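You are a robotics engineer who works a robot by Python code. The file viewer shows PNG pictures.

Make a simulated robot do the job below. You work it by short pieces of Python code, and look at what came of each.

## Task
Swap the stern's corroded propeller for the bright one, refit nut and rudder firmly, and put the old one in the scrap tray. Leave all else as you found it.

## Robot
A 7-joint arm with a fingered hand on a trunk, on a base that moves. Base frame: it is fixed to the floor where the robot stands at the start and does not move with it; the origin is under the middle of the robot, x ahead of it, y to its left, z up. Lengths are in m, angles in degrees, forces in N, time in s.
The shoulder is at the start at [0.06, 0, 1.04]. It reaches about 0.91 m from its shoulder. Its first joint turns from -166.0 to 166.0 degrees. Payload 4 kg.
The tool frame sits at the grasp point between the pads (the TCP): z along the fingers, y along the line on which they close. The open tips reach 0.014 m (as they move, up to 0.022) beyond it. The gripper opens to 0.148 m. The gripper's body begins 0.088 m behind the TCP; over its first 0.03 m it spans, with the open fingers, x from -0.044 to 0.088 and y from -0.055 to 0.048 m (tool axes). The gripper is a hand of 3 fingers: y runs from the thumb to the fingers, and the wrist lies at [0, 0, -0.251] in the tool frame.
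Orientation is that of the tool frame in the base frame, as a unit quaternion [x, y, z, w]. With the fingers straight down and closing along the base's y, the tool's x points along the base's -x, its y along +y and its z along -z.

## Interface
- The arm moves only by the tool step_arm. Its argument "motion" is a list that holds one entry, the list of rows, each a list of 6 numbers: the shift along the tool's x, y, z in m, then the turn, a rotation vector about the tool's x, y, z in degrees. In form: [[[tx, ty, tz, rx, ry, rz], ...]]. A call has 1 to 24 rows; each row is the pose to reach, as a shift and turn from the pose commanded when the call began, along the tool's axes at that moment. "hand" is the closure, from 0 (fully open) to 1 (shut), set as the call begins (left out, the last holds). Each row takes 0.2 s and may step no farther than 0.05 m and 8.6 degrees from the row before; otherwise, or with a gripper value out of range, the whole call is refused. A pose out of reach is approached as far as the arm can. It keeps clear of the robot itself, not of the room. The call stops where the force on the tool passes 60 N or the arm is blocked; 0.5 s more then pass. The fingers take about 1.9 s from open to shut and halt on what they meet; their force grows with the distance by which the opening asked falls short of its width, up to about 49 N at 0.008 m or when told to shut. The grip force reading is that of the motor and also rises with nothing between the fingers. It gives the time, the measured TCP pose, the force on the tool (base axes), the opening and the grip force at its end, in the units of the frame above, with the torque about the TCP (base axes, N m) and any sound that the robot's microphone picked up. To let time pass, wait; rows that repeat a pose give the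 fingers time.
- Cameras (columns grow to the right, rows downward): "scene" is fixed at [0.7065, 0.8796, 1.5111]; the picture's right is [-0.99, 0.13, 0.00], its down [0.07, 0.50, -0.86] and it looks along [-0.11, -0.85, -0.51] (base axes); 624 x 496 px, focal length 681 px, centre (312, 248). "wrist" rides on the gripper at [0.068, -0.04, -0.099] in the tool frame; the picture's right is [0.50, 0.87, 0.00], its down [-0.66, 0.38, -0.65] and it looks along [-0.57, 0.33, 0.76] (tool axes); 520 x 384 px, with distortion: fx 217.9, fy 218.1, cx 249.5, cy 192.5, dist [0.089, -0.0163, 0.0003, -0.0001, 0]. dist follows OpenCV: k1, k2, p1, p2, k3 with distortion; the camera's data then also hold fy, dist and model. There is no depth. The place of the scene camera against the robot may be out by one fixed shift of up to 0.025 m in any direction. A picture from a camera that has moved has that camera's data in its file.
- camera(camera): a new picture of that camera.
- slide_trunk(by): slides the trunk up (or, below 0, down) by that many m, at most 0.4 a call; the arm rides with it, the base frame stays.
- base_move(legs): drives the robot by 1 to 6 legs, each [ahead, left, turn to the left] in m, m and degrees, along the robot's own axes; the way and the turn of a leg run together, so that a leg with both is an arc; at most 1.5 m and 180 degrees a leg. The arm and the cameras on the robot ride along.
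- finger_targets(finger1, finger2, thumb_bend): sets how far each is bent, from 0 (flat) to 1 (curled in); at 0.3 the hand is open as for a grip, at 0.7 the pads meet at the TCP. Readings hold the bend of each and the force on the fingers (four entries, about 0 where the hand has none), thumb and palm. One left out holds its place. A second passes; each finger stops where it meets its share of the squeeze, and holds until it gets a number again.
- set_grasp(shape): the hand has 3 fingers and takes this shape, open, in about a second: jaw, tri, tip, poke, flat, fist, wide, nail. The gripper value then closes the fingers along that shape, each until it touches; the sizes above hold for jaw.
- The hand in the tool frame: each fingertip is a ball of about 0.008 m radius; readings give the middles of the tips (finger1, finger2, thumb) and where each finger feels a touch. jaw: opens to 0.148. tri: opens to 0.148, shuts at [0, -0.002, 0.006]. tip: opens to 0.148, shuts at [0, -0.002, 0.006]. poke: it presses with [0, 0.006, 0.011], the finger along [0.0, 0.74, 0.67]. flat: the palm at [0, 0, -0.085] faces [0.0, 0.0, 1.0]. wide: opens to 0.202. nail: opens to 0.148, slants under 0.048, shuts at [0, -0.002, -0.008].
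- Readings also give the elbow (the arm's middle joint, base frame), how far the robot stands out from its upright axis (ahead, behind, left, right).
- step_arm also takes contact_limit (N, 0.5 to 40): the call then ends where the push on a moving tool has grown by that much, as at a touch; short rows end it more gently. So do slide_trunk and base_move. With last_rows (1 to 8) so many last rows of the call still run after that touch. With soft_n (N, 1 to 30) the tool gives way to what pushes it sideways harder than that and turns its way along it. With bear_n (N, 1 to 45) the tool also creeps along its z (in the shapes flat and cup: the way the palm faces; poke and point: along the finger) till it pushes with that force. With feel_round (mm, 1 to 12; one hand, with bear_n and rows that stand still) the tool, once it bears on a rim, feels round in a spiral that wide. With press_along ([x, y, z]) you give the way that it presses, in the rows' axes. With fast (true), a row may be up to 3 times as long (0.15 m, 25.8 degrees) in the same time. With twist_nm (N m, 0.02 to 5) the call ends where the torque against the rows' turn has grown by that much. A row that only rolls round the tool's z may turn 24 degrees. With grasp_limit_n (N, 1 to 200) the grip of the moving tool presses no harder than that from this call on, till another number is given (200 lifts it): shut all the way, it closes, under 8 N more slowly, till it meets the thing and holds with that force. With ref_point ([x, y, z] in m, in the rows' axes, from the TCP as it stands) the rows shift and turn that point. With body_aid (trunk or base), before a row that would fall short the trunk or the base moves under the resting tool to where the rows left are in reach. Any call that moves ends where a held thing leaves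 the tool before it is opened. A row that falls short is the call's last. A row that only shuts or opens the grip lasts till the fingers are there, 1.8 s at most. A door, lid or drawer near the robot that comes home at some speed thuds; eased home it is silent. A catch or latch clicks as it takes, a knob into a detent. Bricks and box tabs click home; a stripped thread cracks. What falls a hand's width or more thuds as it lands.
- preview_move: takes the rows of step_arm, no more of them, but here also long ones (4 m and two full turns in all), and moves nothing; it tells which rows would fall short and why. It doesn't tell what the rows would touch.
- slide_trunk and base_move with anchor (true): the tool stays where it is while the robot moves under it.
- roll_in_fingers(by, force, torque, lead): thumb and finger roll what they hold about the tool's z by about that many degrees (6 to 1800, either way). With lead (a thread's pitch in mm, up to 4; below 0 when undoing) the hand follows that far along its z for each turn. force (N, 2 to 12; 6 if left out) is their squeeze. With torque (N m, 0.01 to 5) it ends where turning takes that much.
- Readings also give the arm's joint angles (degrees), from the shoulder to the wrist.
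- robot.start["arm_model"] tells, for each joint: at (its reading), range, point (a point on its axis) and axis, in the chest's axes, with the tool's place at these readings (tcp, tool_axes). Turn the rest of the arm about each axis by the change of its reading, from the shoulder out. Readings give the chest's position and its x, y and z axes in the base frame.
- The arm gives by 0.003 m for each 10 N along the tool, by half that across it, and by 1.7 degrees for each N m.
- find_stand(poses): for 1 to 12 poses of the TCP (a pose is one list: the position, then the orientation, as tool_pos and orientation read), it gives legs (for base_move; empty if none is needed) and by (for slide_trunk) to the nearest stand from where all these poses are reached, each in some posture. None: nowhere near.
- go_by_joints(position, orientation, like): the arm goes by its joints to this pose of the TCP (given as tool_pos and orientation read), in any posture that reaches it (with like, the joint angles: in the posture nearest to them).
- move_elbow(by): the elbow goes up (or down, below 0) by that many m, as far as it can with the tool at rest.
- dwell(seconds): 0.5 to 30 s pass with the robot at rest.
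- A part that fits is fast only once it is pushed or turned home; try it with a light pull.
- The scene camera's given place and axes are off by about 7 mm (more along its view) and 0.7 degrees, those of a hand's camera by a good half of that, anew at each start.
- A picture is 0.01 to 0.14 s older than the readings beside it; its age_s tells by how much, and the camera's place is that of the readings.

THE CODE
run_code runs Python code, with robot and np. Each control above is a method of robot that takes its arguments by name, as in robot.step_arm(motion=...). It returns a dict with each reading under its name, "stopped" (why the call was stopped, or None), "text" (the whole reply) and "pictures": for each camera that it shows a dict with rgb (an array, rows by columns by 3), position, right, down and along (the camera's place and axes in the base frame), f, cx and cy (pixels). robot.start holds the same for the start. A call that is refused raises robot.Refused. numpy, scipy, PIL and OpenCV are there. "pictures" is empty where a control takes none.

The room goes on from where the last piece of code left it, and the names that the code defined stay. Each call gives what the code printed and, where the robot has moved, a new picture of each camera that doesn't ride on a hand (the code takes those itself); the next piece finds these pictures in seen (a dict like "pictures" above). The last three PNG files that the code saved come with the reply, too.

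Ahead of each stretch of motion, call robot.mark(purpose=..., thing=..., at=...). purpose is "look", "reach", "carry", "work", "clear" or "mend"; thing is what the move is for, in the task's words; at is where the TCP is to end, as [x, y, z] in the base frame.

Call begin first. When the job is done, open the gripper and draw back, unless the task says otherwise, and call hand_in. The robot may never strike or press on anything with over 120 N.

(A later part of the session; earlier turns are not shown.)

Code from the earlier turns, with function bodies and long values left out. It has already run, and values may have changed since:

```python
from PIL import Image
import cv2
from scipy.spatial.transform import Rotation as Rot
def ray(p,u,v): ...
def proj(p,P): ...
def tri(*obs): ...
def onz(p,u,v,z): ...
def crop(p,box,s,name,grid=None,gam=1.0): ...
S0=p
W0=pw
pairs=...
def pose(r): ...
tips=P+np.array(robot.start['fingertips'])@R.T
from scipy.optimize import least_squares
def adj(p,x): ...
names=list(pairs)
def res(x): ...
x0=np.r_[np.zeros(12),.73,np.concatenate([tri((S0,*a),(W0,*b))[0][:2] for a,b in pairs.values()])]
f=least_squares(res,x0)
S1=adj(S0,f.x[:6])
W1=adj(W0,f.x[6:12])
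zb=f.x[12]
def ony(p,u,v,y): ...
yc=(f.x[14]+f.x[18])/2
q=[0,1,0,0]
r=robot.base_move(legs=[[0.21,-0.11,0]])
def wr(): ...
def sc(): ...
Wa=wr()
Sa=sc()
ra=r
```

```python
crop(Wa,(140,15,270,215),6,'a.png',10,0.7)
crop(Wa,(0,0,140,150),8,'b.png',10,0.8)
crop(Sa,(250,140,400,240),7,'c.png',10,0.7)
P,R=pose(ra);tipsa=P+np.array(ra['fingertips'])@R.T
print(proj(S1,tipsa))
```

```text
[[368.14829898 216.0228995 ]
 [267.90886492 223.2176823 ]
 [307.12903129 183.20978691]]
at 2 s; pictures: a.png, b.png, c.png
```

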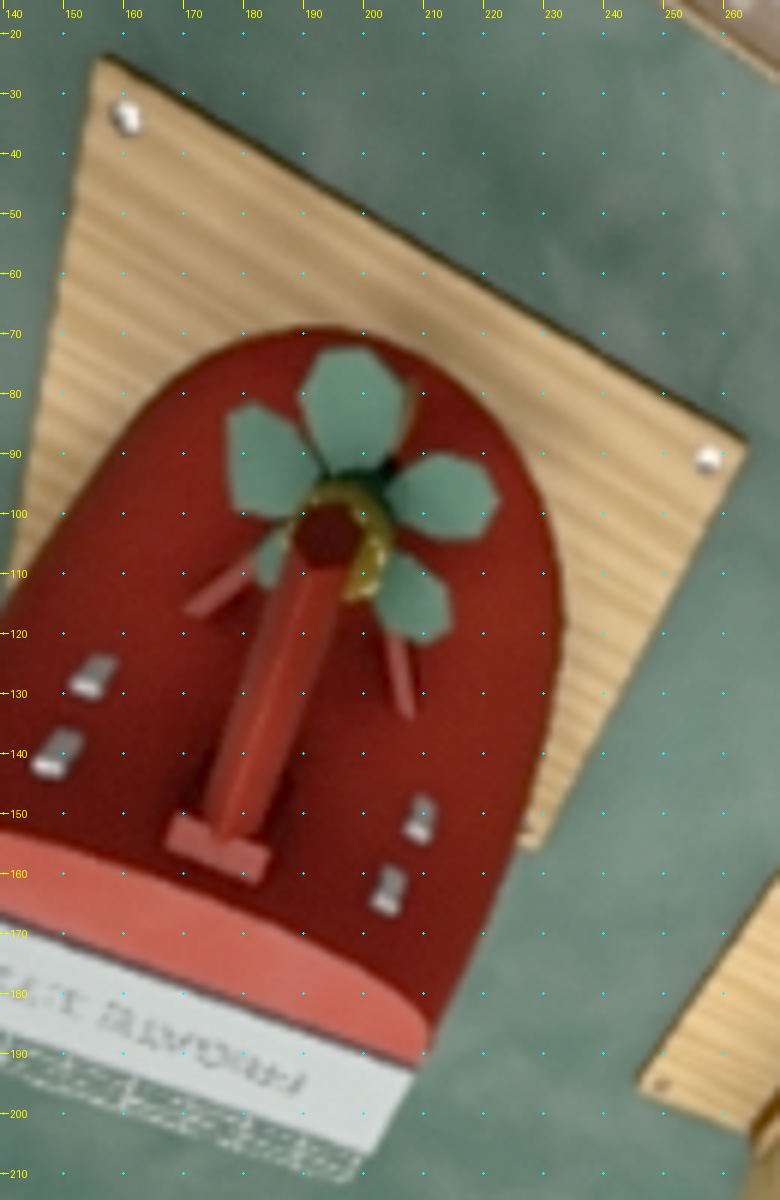

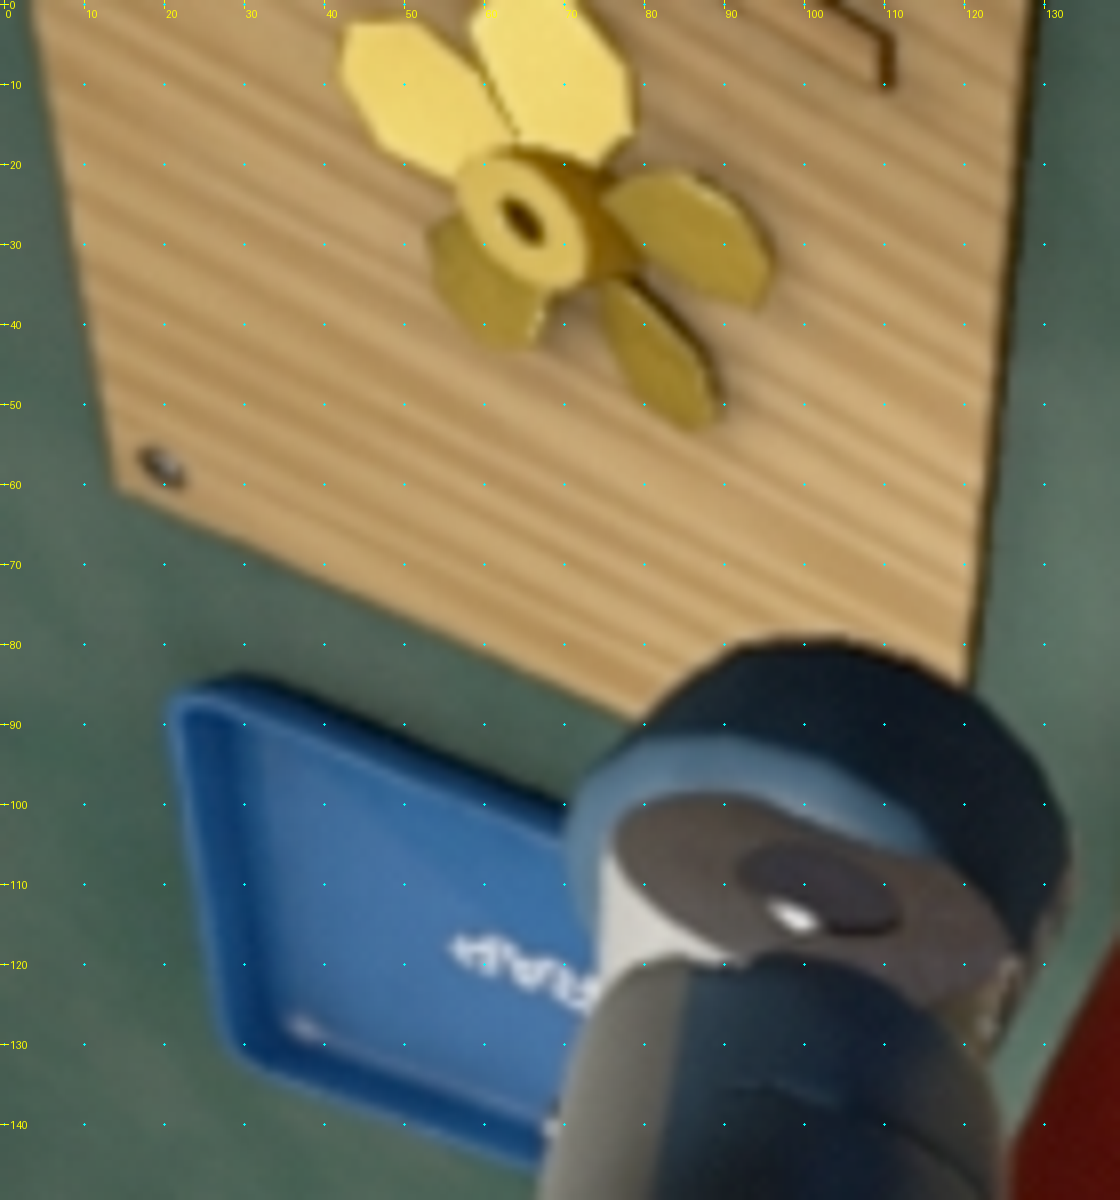

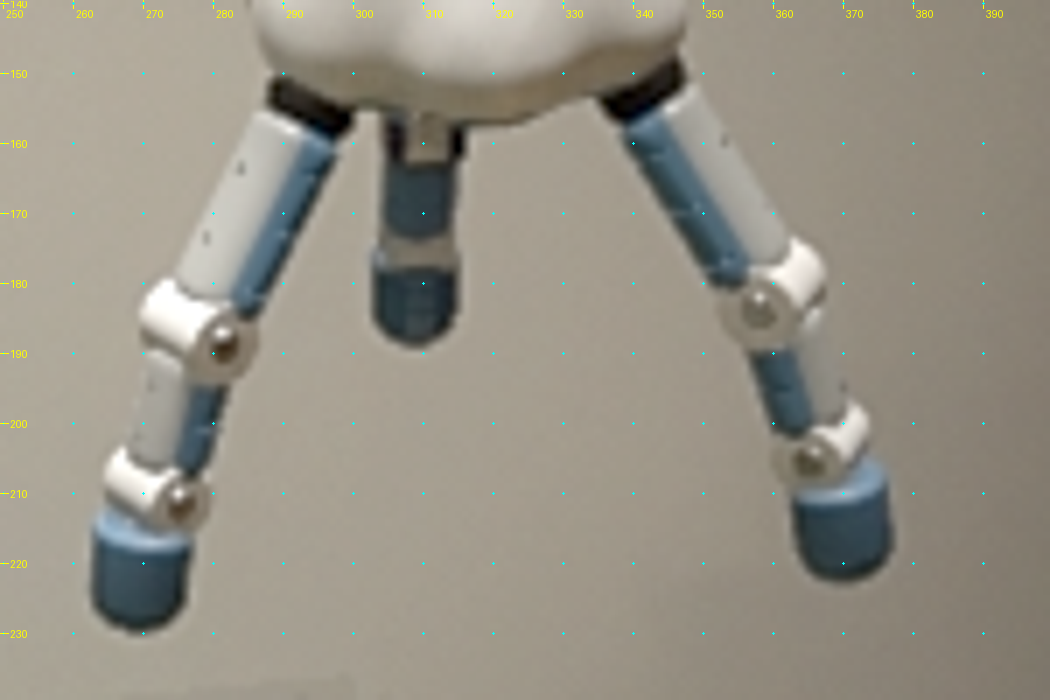

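```python
def adjw(p,x):
    q=dict(p);C=np.c_[p['right'],p['down'],p['along']]
    U,_,Vt=np.linalg.svd(C);C=U@Vt
    q['position']=np.array(p['position'])+C@x[:3]
    C2=C@Rot.from_rotvec(x[3:6]).as_matrix()
    q['right'],q['down'],q['along']=C2.T
    return q
V={'S':S0,'W0':W0,'Wa':Wa}
OBS={k:{'S':a,'W0':b} for k,(a,b) in pairs.items()}
OBS['stern NL']['Wa']=(257.5,91);OBS['stern NR']['Wa']=(160.4,34.2)
OBS['keel a']['Wa']=(311,92);OBS['keel b']['Wa']=(285.6,130.3);OBS['fr']['Wa']=(271.8,163.8)
OBS['parts FR']={'Wa':(19.8,58)}
FLAT=set(OBS)
KNOWN=[('S',tips[0],(542.7,245)),('S',tips[1],(437,253)),('S',tips[2],(461,206.5)),('S',tipsa[0],(370,216)),('S',tipsa[1],(269.3,223.2)),('S',tipsa[2],(309,183.3))]
CAL=np.zeros(12)
def cam(k,x=None):
    x=CAL if x is None else x
    return adj(V[k],x[:6]) if k=='S' else adjw(V[k],x[6:12])
def bundle(verbose=True):
    global CAL,PT,zb
    names=list(OBS)
    X0=[]
    for k in names:
        o=OBS[k]
        X0.append(tri(*[(cam(v),*uv) for v,uv in o.items()])[0] if len(o)>1 else onz(cam(list(o)[0]),*list(o.values())[0],.735))
    def res(x,det=False):
        cs={k:cam(k,x) for k in V};r=[];D={}
        for v,X,uv in KNOWN: r+=list((proj(cs[v],X)[0]-uv)/0.8)
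        for i,k in enumerate(names):
            X=x[13+3*i:16+3*i]
            for v,uv in OBS[k].items():
                e=proj(cs[v],X)[0]-uv;r+=list(e/.5);D[k,v]=e.round(1)
            if k in FLAT: r.append((X[2]-x[12])/.0005)
        r+=list(x[:3]/.015)+list(x[3:6]/.008)+list(x[6:9]/.003)+list(x[9:12]/.006)
        return D if det else np.array(r)
    f=least_squares(res,np.r_[CAL,.735,np.concatenate(X0)],loss='soft_l1',f_scale=2,x_scale=.01)
    CAL=f.x[:12];zb=f.x[12];PT={k:f.x[13+3*i:16+3*i] for i,k in enumerate(names)}
    sd=np.sqrt(np.diag(np.linalg.inv(f.jac.T@f.jac)))
    print('CAL',CAL.round(4),'zb',zb.round(4),'cost',round(f.cost,1),'sd',sd[6:13].round(4))
    D=res(f.x,True)
    if verbose:
        for i,k in enumerate(names): print(k,PT[k].round(4),sd[13+3*i:16+3*i].round(4),{v:D[k,v].tolist() for v in OBS[k]})
OBS['transomL']={'S':(228.3,286.8),'Wa':(210.5,192)}
OBS['sockL']={'S':(246.8,275.3),'Wa':(184.3,156.5)}
OBS['rudroot']={'S':(246.5,269.3),'Wa':(177,155)}
OBS['rail2']={'W0':(24,96),'Wa':(110,10.5)}
bundle()
crop(W0,(0,40,60,130),12,'a.png',10,0.8)
```

```text
CAL [-0.0073  0.0039 -0.0106 -0.0033 -0.0051 -0.0047 -0.0039 -0.0008 -0.0051
 -0.0054 -0.0032 -0.0135] zb 0.7273 cost 21.4 sd [0.0025 0.0023 0.0018 0.0046 0.0028 0.0025 0.0026]
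stern NL [0.6121 0.0226 0.7276] [0.0015 0.003  0.0026] {'S': [-0.1, 0.6], 'W0': [-0.3, -0.2], 'Wa': [0.0, -0.0]}
stern FL [0.7537 0.029  0.7275] [0.0018 0.0032 0.0027] {'S': [-0.0, 0.5], 'W0': [-0.4, -0.3]}
stern NR [ 0.6215 -0.1498  0.7275] [0.0016 0.0033 0.0026] {'S': [-0.2, 0.3], 'W0': [0.2, 0.1], 'Wa': [-0.2, -0.3]}
parts NL [ 0.575  -0.2083  0.7271] [0.0018 0.0036 0.0026] {'S': [0.2, -0.4], 'W0': [0.0, 0.2]}
parts FL [ 0.7672 -0.1987  0.7269] [0.0022 0.0036 0.0027] {'S': [0.3, -1.2], 'W0': [0.2, 0.6]}
keel a [0.5648 0.108  0.7275] [0.0015 0.0029 0.0026] {'S': [-0.0, 0.4], 'W0': [-0.4, -0.1], 'Wa': [0.1, -0.1]}
keel b [0.6467 0.1122 0.7276] [0.0015 0.0029 0.0026] {'S': [-0.0, 0.4], 'W0': [-0.3, -0.3], 'Wa': [-0.0, -0.1]}
fr [0.7308 0.137  0.7266] [0.0017 0.003  0.0027] {'S': [0.2, -0.8], 'W0': [-0.1, 0.4], 'Wa': [0.6, 0.7]}
parts FR [ 0.7741 -0.3316  0.7273] [0.002  0.0038 0.0026] {'Wa': [0.0, 0.0]}
transomL [0.7125 0.0024 0.9225] [0.0012 0.0028 0.002 ] {'S': [0.3, 0.2], 'Wa': [-0.2, 0.2]}
sockL [ 0.6834 -0.0483  0.9096] [0.0013 0.0028 0.0021] {'S': [-0.5, -0.3], 'Wa': [0.3, -0.3]}
rudroot [ 0.6826 -0.057   0.9151] [0.0012 0.0028 0.002 ] {'S': [-0.1, -0.1], 'Wa': [0.1, -0.1]}
rail2 [ 0.6338 -0.2188  0.7249] [0.002  0.0034 0.0037] {'W0': [-0.0, -0.0], 'Wa': [0.0, 0.0]}
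at 2 s; pictures: a.png
```

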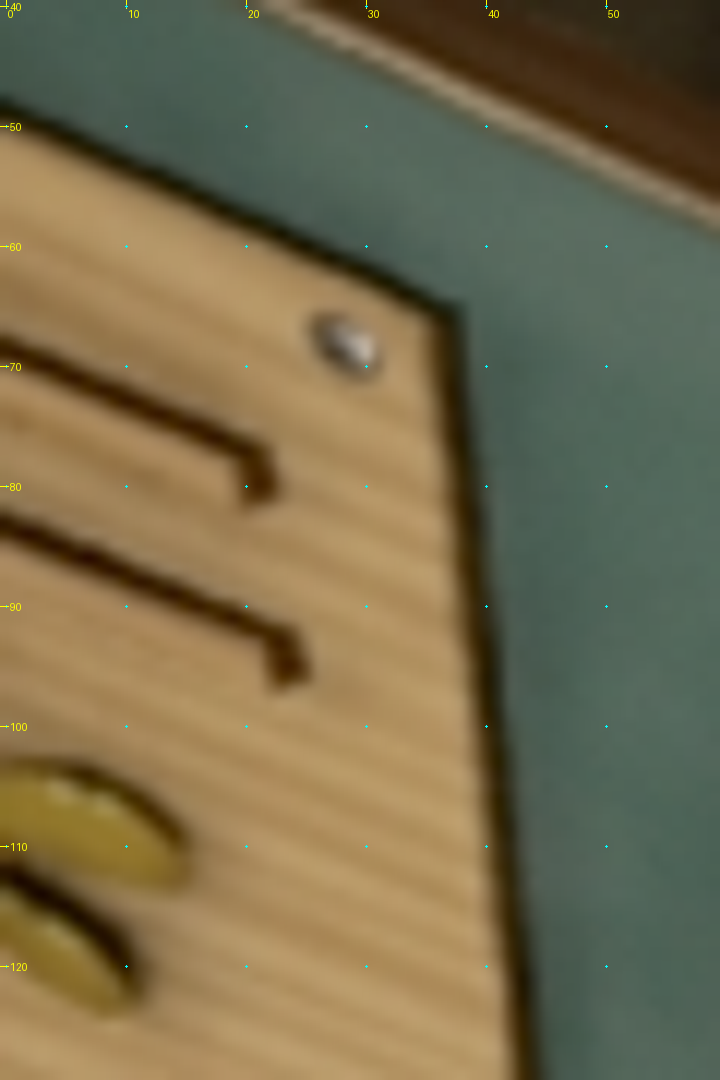

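```python
from scipy.spatial.transform import Slerp
from scipy.interpolate import PchipInterpolator
ST={'r':ra}
def Rz(yaw): return Rot.from_euler('z',yaw,degrees=True).as_matrix()@np.diag([-1.,1,-1])
def cur(): return pose(ST['r'])
def yaw_of(R): return np.degrees(np.arctan2(-R[0,1],R[1,1]))
def show(r,keys=('tool_pos','ft_force','moment','gripper_width','grip_force','finger forces','fingertips','joint angles')):
    ST['r']=r
    print('t',r['time_s'],'stopped:',r['stopped'],'yaw',round(yaw_of(pose(r)[1]),2),'z-axis',pose(r)[1][:,2].round(4))
    print('  '+'; '.join(f'{k} {r[k]}' for k in keys if k in r))
    known=('time_s','tool_pos','orientation','ft_force','moment','gripper_width','grip_force','shape','bend','finger forces','fingertips','joint angles','elbow','trunk travel','robot x','stands out','chest')
    for l in r['text'].split('\n'):
        if not l.startswith(known): print('  >>',l)
    return r
def rows_for(pts,R1=None,step=0.035,astep=7.5,n=None,ease=True):
    P0,R0=cur();R1=R0 if R1 is None else R1
    W=np.vstack([P0,np.atleast_2d(pts)]);d=np.r_[0,np.cumsum(np.maximum(np.linalg.norm(np.diff(W,axis=0),axis=1),1e-6))]
    F=PchipInterpolator(d/d[-1],W)
    rv=Rot.from_matrix(R0.T@R1).as_rotvec(degrees=True)
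    k=1.25 if ease else 1
    if n is None: n=int(max(1,np.ceil(k*d[-1]/step),np.ceil(k*np.linalg.norm(rv)/astep)))
    t=np.arange(1,n+1)/n
    s=t-0.25*np.sin(2*np.pi*t)/(2*np.pi) if ease else t
    return [list(map(float,np.r_[R0.T@(F(x)-P0),rv*x])) for x in s]
def move(pts,R1=None,step=0.035,astep=7.5,n=None,ease=True,hold=0,**kw):
    rows=rows_for(pts,R1,step,astep,n,ease);rows+=[rows[-1]]*hold
    return show(robot.step_arm(motion=[rows],**kw))
def snap(k):
    V[k]=wr();V[k]['P'],V[k]['R']=cur();return V[k]
robot.mark(purpose='look',thing='rudder and its parking place',at=[0.575,-0.135,0.98])
move([0.575,-0.135,0.98],Rz(2.8))
snap('Wb');crop(V['Wb'],(0,0,520,384),2.5,'a.png',20,0.8)
```

```text
t 4.0 stopped: None yaw 2.86 z-axis [-1.e-04  4.e-03 -1.e+00]
  tool_pos [0.5748, -0.1357, 0.9794]; ft_force [-0.5, 0.5, 0.2]; moment [0.01, -0.01, 0.03]; gripper_width 0.1479; grip_force 0.0; finger forces [0.1, 0.1, 0.0, 0.0, 0.0, 0.0]; fingertips [[0.071, 0.0406, 0.006], [-0.0715, 0.0414, 0.0062], [-0.0002, -0.0823, 0.0065]]; joint angles [-0.7, -3.2, -4.9, 126.7, -0.2, 56.7, -97.2]
  >> joints allow a turn about the tool's z of: [270.0, -70.0]
at 4 s; pictures: scene, a.png
```

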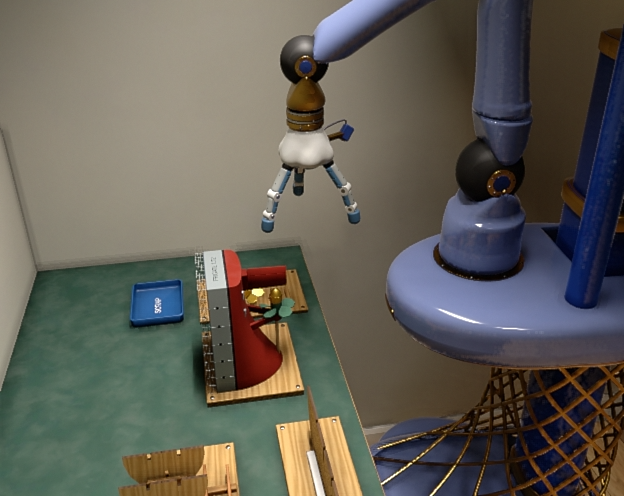

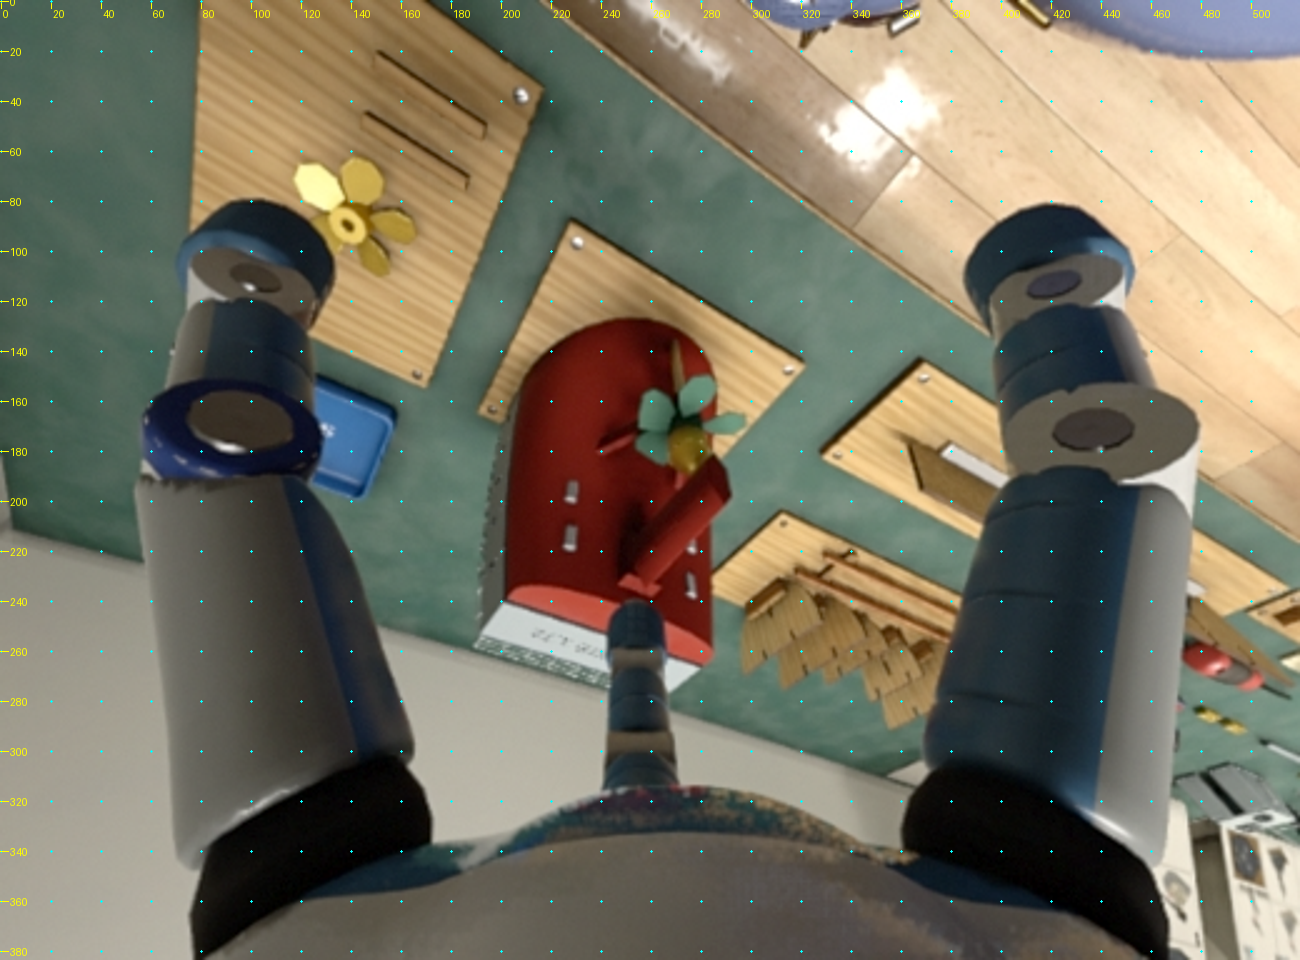

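```python
def avg(k,n=6):
    a=np.mean([wr()['rgb'].astype(float) for i in range(n)],0);V[k]['rgb']=a.round().astype(np.uint8)
avg('Wb')
crop(V['Wb'],(225,130,310,250),10,'a.png',10,0.55)
crop(V['Wb'],(105,5,225,120),9,'b.png',10,0.9)
Sb=sc();rb=ST['r']
crop(Sb,(250,160,370,240),8,'c.png',10,0.7)
```

```text
at 4 s; pictures: a.png, b.png, c.png
```

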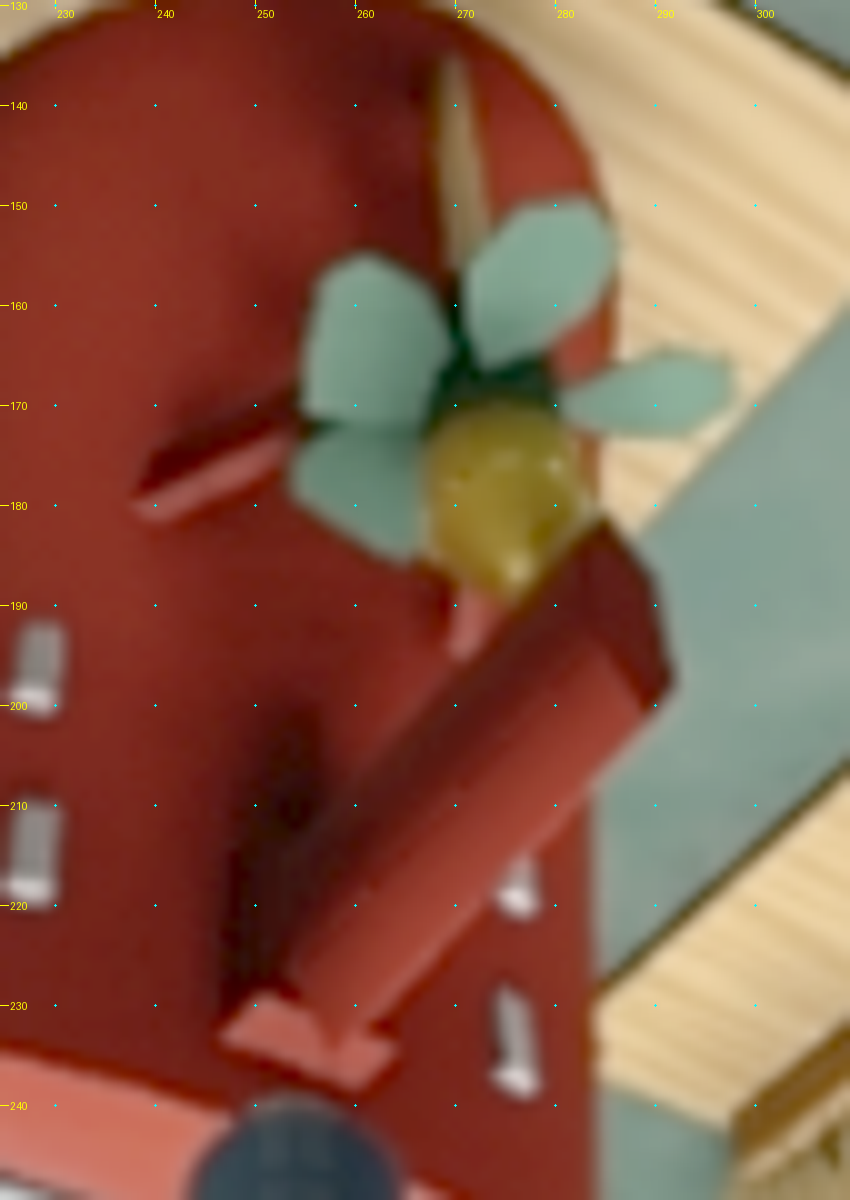

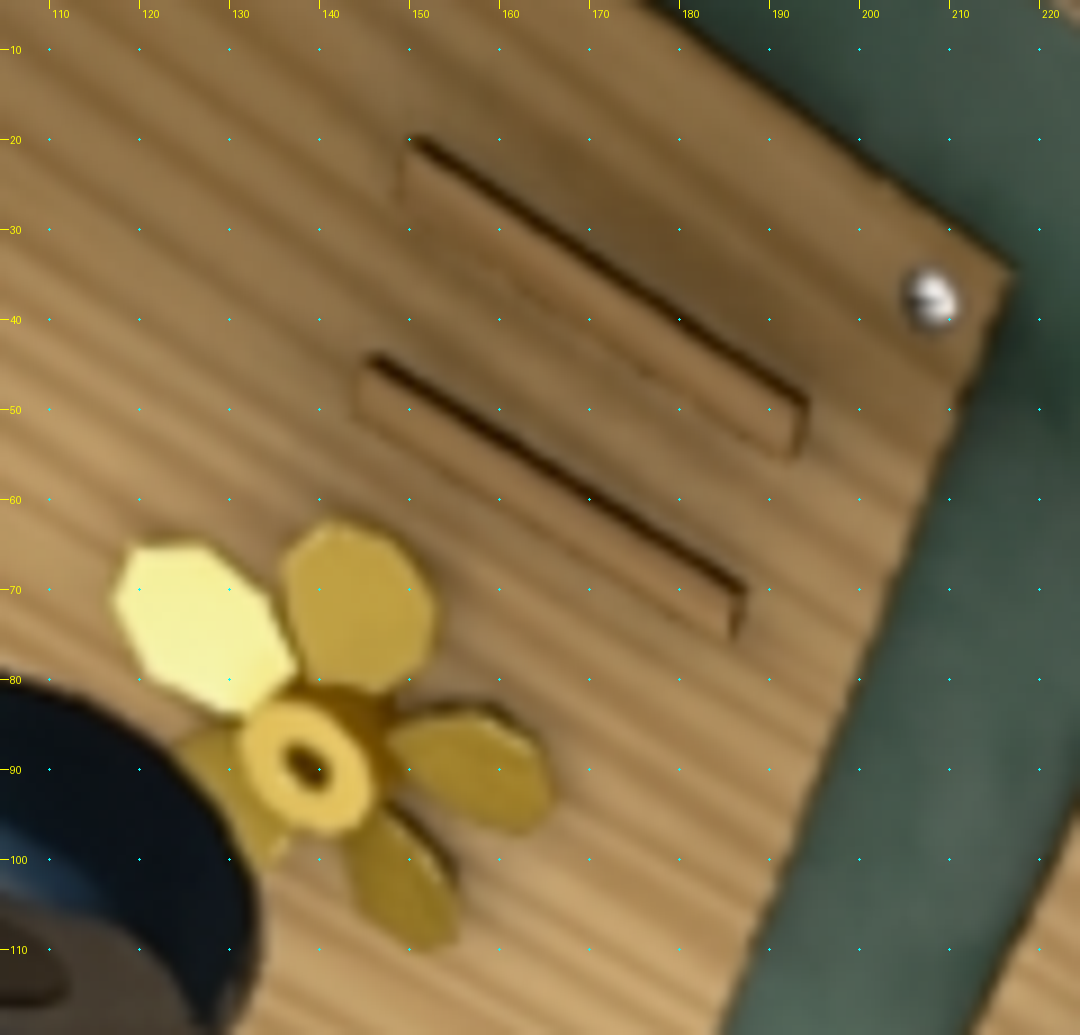

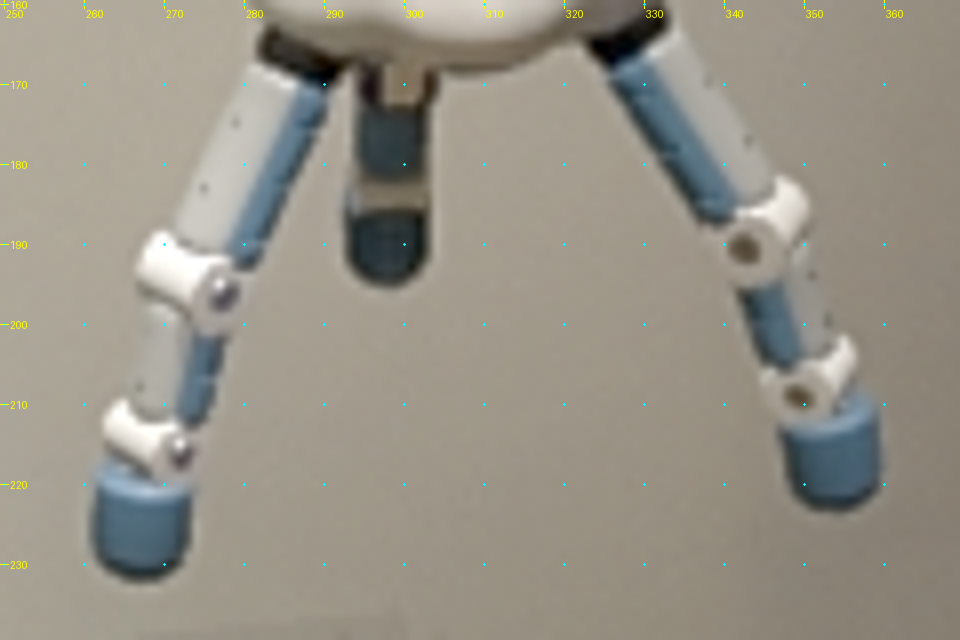

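```python
P,R=pose(rb);tipsb=P+np.array(rb['fingertips'])@R.T
KNOWN+=[('S',tipsb[0],(353.8,217.6)),('S',tipsb[1],(267.3,226.2)),('S',tipsb[2],(297.9,190.3))]
crop(V['Wb'],(150,80,390,280),5,'c.png',10,0.8)
OBS['parts NL']['Wb']=(208,37.7);OBS['stern NR']['Wb']=(230.3,96.7);OBS['stern NL']['Wb']=(315,147.3)
OBS['parts FL']['Wb']=(166.3,149.2);OBS['keel a']['Wb']=(368.8,150.3);OBS['keel b']['Wb']=(333.8,181.5);OBS['fr']['Wb']=(312.8,208.6)
OBS['sockL']['Wb']=(264,234.5);OBS['rudroot']['Wb']=(258.3,234)
OBS['sockR']={'Wa':(168.7,150),'Wb':(250.5,228.8)}
OBS['sockRb']={'Wa':(166.8,156),'Wb':(246.5,233)}
OBS['sockLb']={'Wa':(183,162),'Wb':(260.5,238.3)}
OBS['newhole']={'Wa':(64.7,27.2),'Wb':(138.7,89.8)}
OBS['rail2']={'W0':(24,96),'Wa':(110,10.5),'Wb':(186,75)}
OBS['nuttip']={'S':(275,288.3),'Wb':(276.2,187.5)}
bundle()
def rect(k,O,ex,ey,rng,res=0.0001,gam=0.6,grid=0.005):
    a=np.arange(rng[0],rng[1],res);b=np.arange(rng[3],rng[2],-res)
    A,B=np.meshgrid(a,b);X=np.array(O)+A.reshape(-1,1)*np.array(ex)+B.reshape(-1,1)*np.array(ey)
    c=cam(k) if isinstance(k,str) else k
    uv=proj(c,X).astype(np.float32)
    im=cv2.remap(c['rgb'],uv[:,0].reshape(A.shape),uv[:,1].reshape(A.shape),cv2.INTER_CUBIC)
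    im=(255*(im/255.)**gam).astype(np.uint8)
    for ga in np.arange(np.ceil(rng[0]/grid)*grid,rng[1],grid):
        for gb in np.arange(np.ceil(rng[2]/grid)*grid,rng[3],grid):
            z=abs(ga)<1e-6 and abs(gb)<1e-6
            cv2.circle(im,(int(round((ga-rng[0])/res)),int(round((rng[3]-gb)/res))),3 if z else 1,(255,0,255) if z else (0,255,255),-1)
    return im
def save(ims,name): Image.fromarray(np.hstack(ims)).save(name)
```

```text
CAL [-0.0022  0.0035 -0.0081 -0.0012 -0.0045 -0.0094 -0.0076 -0.0032 -0.0063
 -0.0111  0.001  -0.0069] zb 0.7262 cost 38.9 sd [0.0025 0.0025 0.0012 0.0034 0.0017 0.0015 0.0023]
stern NL [0.6124 0.0222 0.7266] [0.0012 0.0029 0.0023] {'S': [-0.0, 0.6], 'W0': [0.0, -0.1], 'Wa': [0.2, -0.1], 'Wb': [-0.5, -0.2]}
stern FL [0.7545 0.0277 0.7264] [0.0015 0.0029 0.0023] {'S': [-0.0, 0.4], 'W0': [-0.3, -0.3]}
stern NR [ 0.6208 -0.15    0.7264] [0.0012 0.003  0.0023] {'S': [-0.1, 0.3], 'W0': [0.3, 0.4], 'Wa': [0.1, -0.5], 'Wb': [-0.6, -0.1]}
parts NL [ 0.5741 -0.2086  0.7259] [0.0012 0.003  0.0023] {'S': [0.3, -0.3], 'W0': [-0.2, 0.4], 'Wb': [0.2, -0.0]}
parts FL [ 0.7661 -0.2001  0.7255] [0.0015 0.003  0.0023] {'S': [0.7, -1.2], 'W0': [-0.2, 0.6], 'Wb': [0.2, 0.5]}
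keel a [0.5654 0.1079 0.7265] [0.0012 0.0028 0.0023] {'S': [0.0, 0.5], 'W0': [-0.0, -0.0], 'Wa': [0.0, -0.2], 'Wb': [-0.3, -0.1]}
keel b [0.648  0.1117 0.7266] [0.0013 0.0028 0.0023] {'S': [-0.3, 0.5], 'W0': [-0.1, -0.2], 'Wa': [-0.3, -0.2], 'Wb': [0.3, -0.4]}
fr [0.7321 0.1358 0.7254] [0.0014 0.0028 0.0024] {'S': [0.1, -0.8], 'W0': [-0.1, 0.2], 'Wa': [0.2, 0.3], 'Wb': [0.4, 0.6]}
parts FR [ 0.7725 -0.3314  0.7262] [0.0016 0.0033 0.0023] {'Wa': [0.0, 0.0]}
transomL [7.134e-01 1.000e-04 9.214e-01] [0.001  0.0029 0.002 ] {'S': [0.1, 0.1], 'Wa': [-0.1, 0.1]}
sockL [ 0.6837 -0.0504  0.9087] [0.001  0.0029 0.002 ] {'S': [-0.4, -0.5], 'Wa': [0.6, -0.2], 'Wb': [-0.2, -0.1]}
rudroot [ 0.6829 -0.0597  0.9132] [0.001  0.0029 0.0019] {'S': [-0.1, 0.1], 'Wa': [0.1, -0.5], 'Wb': [-0.1, 0.4]}
rail2 [ 0.6314 -0.2174  0.7261] [0.0015 0.003  0.0028] {'W0': [-0.0, 0.5], 'Wa': [0.7, -0.6], 'Wb': [-0.7, 0.1]}
sockR [ 0.6842 -0.0707  0.9091] [0.0016 0.0029 0.0023] {'Wa': [0.3, -0.3], 'Wb': [-0.3, 0.3]}
sockRb [ 0.6942 -0.0703  0.9088] [0.0017 0.0029 0.0024] {'Wa': [0.4, -0.4], 'Wb': [-0.4, 0.4]}
sockLb [ 0.6927 -0.0495  0.9091] [0.0016 0.0029 0.0024] {'Wa': [0.2, -0.2], 'Wb': [-0.2, 0.2]}
newhole [ 0.681  -0.2634  0.7435] [0.0018 0.003  0.0034] {'Wa': [0.3, -0.4], 'Wb': [-0.3, 0.4]}
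nuttip [ 0.6375 -0.0621  0.8702] [0.0011 0.0029 0.002 ] {'S': [-0.0, -0.0], 'Wb': [0.0, -0.0]}
at 4 s; pictures: c.png
```

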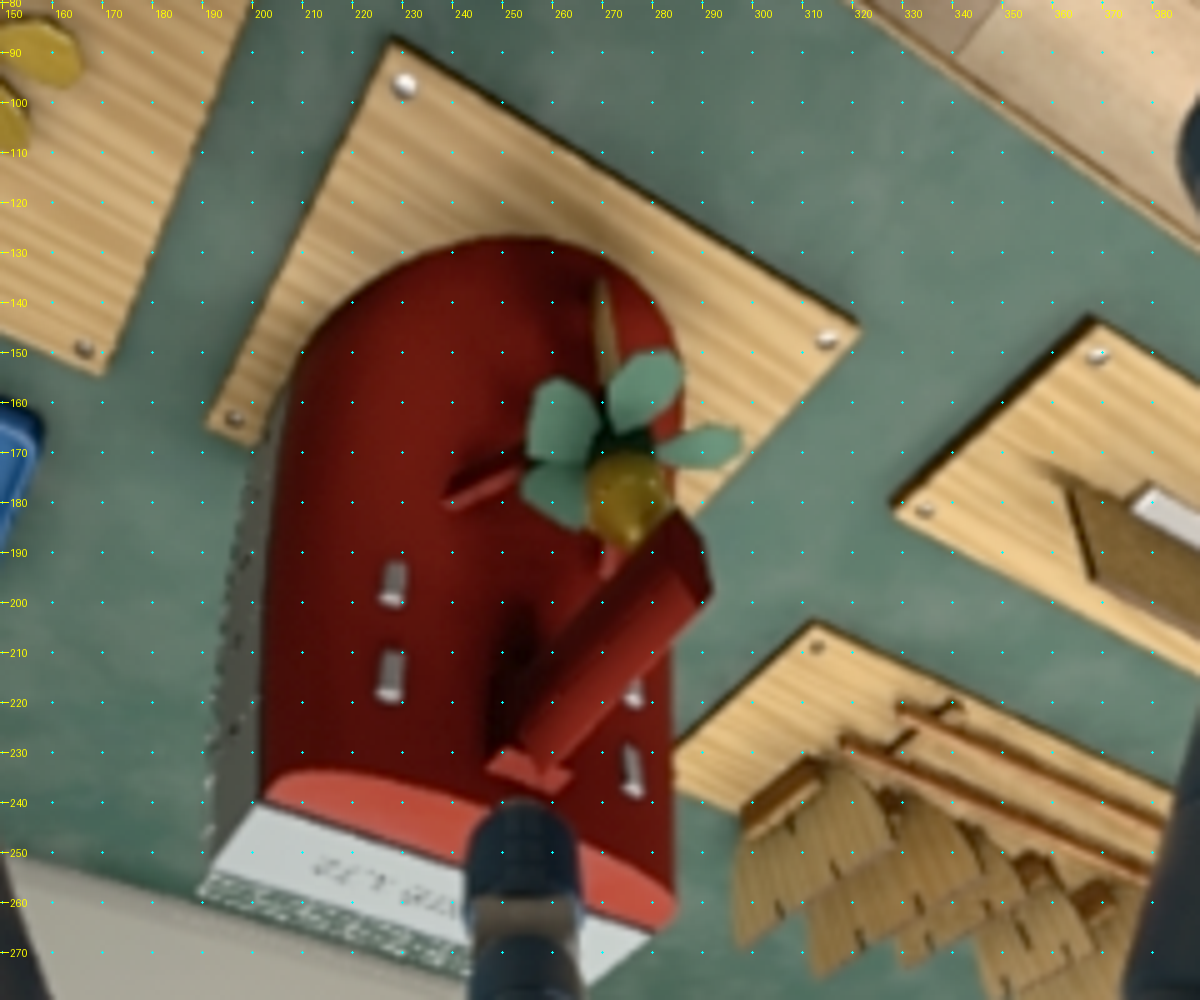

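```python
crop(V['Wb'],(50,70,150,200),8,'a.png',10,0.6)
crop(V['Wb'],(380,70,490,200),8,'b.png',10,0.6)
crop(V['Wb'],(230,230,280,320),10,'c.png',10,0.6)
P,R=V['Wb']['P'],V['Wb']['R']
print(R.T@(V['Wb']['position']-P),[(R.T@V['Wb'][k]).round(4) for k in('right','down','along')])
print(proj(cam('Wb'),tipsb))
```

```text
[ 0.0681062  -0.03824812 -0.0992605 ] [array([5.008e-01, 8.655e-01, 2.000e-04]), array([-0.6563,  0.38  , -0.6517]), array([-0.5642,  0.3263,  0.7585])]
[[410.54078253 113.44023403]
 [256.42402789 254.76602785]
 [116.85824184 111.78080788]]
at 4 s; pictures: a.png, b.png, c.png
```

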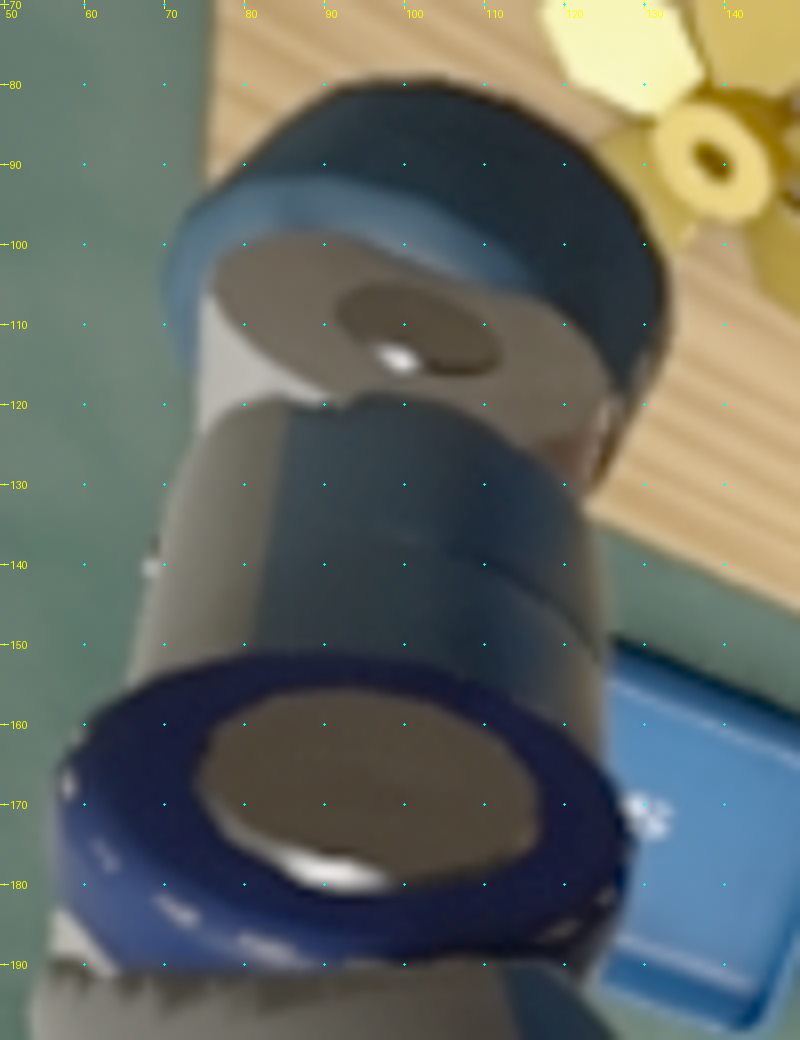

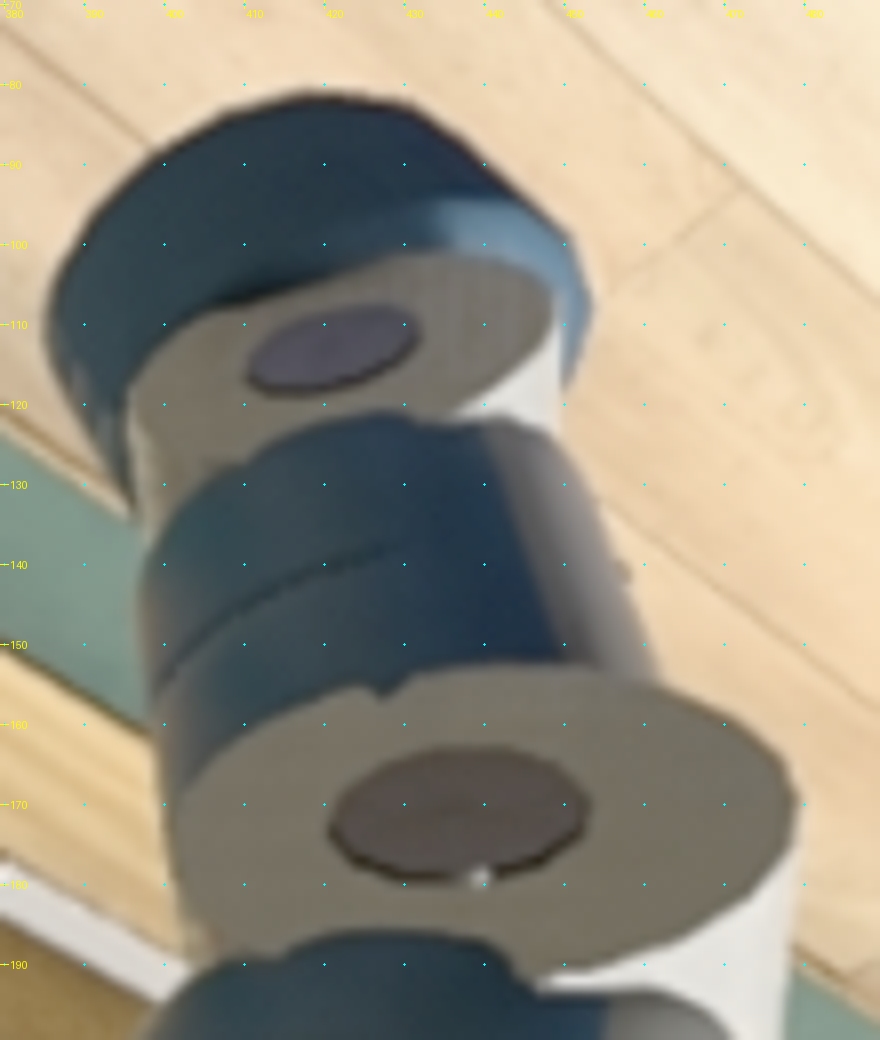

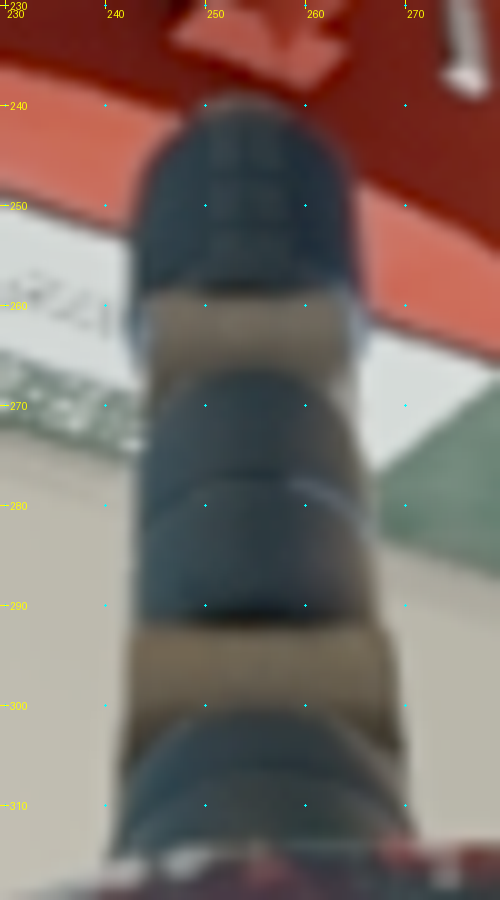

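```python
w=robot.camera(camera='wrist');print(w.keys());print(w['text'])
print({k:v for k,v in w['pictures']['wrist'].items() if k!='rgb'})
print(rb['text'])
AM=robot.start['arm_model']
def fk(r):
    T=np.eye(4)
    for a0,a,pt,ax in zip(AM['at'],r['joint angles'],AM['point'],AM['axis']):
        Rr=Rot.from_rotvec(np.radians(a-a0)*np.array(ax)/np.linalg.norm(ax)).as_matrix();M=np.eye(4);M[:3,:3]=Rr;M[:3,3]=pt-Rr@np.array(pt);T=T@M
    p=T[:3,:3]@AM['tcp']+T[:3,3]
    return p
for r in (robot.start,ra,rb): print(fk(r),np.array(r['chest position'])+np.array(r['chest axes']).T@fk(r),r['tool_pos'])
for k,r in (('W0',robot.start),('Wa',ra),('Wb',rb)):
    P,R=pose(r);print(R.T@(V[k]['position']-P),[(R.T@V[k][j]).round(4) for j in('right','down','along')])
```

```text
dict_keys(['stopped', 'text', 'taken', 'pictures'])
taken
{'position': array([ 0.5087, -0.1777,  1.0785]), 'right': array([-0.5434,  0.8394,  0.0032]), 'down': array([0.6366, 0.4097, 0.6533]), 'along': array([ 0.5471,  0.3571, -0.7571]), 'f': 217.9, 'cx': 249.5, 'cy': 192.5, 'fy': 218.1, 'dist': array([ 0.089 , -0.0163,  0.0003, -0.0001,  0.    ]), 'model': 'radial', 'age_s': 0.03}
time_s: 4.0
tool_pos: [0.5748, -0.1357, 0.9794]
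orientation: [-0.025, 1.0, 0.002, 0.0]
ft_force: [-0.5, 0.5, 0.2]
moment: [0.01, -0.01, 0.03]
gripper_width: 0.1479
grip_force: 0.0
shape: jaw
bend: [0.3, 0.3, 0.3]
finger forces: [0.1, 0.1, 0.0, 0.0, 0.0, 0.0]
fingertips: [[0.071, 0.0406, 0.006], [-0.0715, 0.0414, 0.0062], [-0.0002, -0.0823, 0.0065]]
joint angles: [-0.7, -3.2, -4.9, 126.7, -0.2, 56.7, -97.2]
elbow: [0.2825, -0.1151, 1.3787]
joints allow a turn about the tool's z of: [270.0, -70.0]
trunk travel left (down, up): [-0.475, 0.115]
robot x, y, heading: [0.2123, -0.1139, -0.1]
stands out: [0.446, 0.35, 0.318, 0.32]
chest position: [0.2103, -0.1116, 1.041]
chest axes: [[1.0, -0.0034, -0.0001], [0.0034, 1.0, 0.0], [0.0001, 0.0, 1.0]]
[0.3658703  0.10810089 0.01303979] [0.3653703  0.10910219 1.05332898] [0.3659, 0.1085, 1.053]
[0.3658703  0.10810089 0.01303979] [ 0.57704045 -0.00504437  1.05397743] [0.5753, -0.0044, 1.053]
[ 0.36576565 -0.02293535 -0.06049203] [ 0.57598162 -0.13577895  0.98047139] [0.5748, -0.1357, 0.9794]
[ 0.0681 -0.0403 -0.1004] [array([ 5.005e-01,  8.658e-01, -2.000e-04]), array([-0.6559,  0.3789, -0.6528]), array([-0.5651,  0.327 ,  0.7574])]
[ 0.06663867 -0.04046688 -0.0994    ] [array([5.012e-01, 8.654e-01, 7.000e-04]), array([-0.6544,  0.3794, -0.6541]), array([-0.5663,  0.3274,  0.7564])]
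[ 0.0681062  -0.03824812 -0.0992605 ] [array([5.008e-01, 8.655e-01, 2.000e-04]), array([-0.6563,  0.38  , -0.6517]), array([-0.5642,  0.3263,  0.7585])]
at 4 s; pictures: none, as the robot has not moved
```

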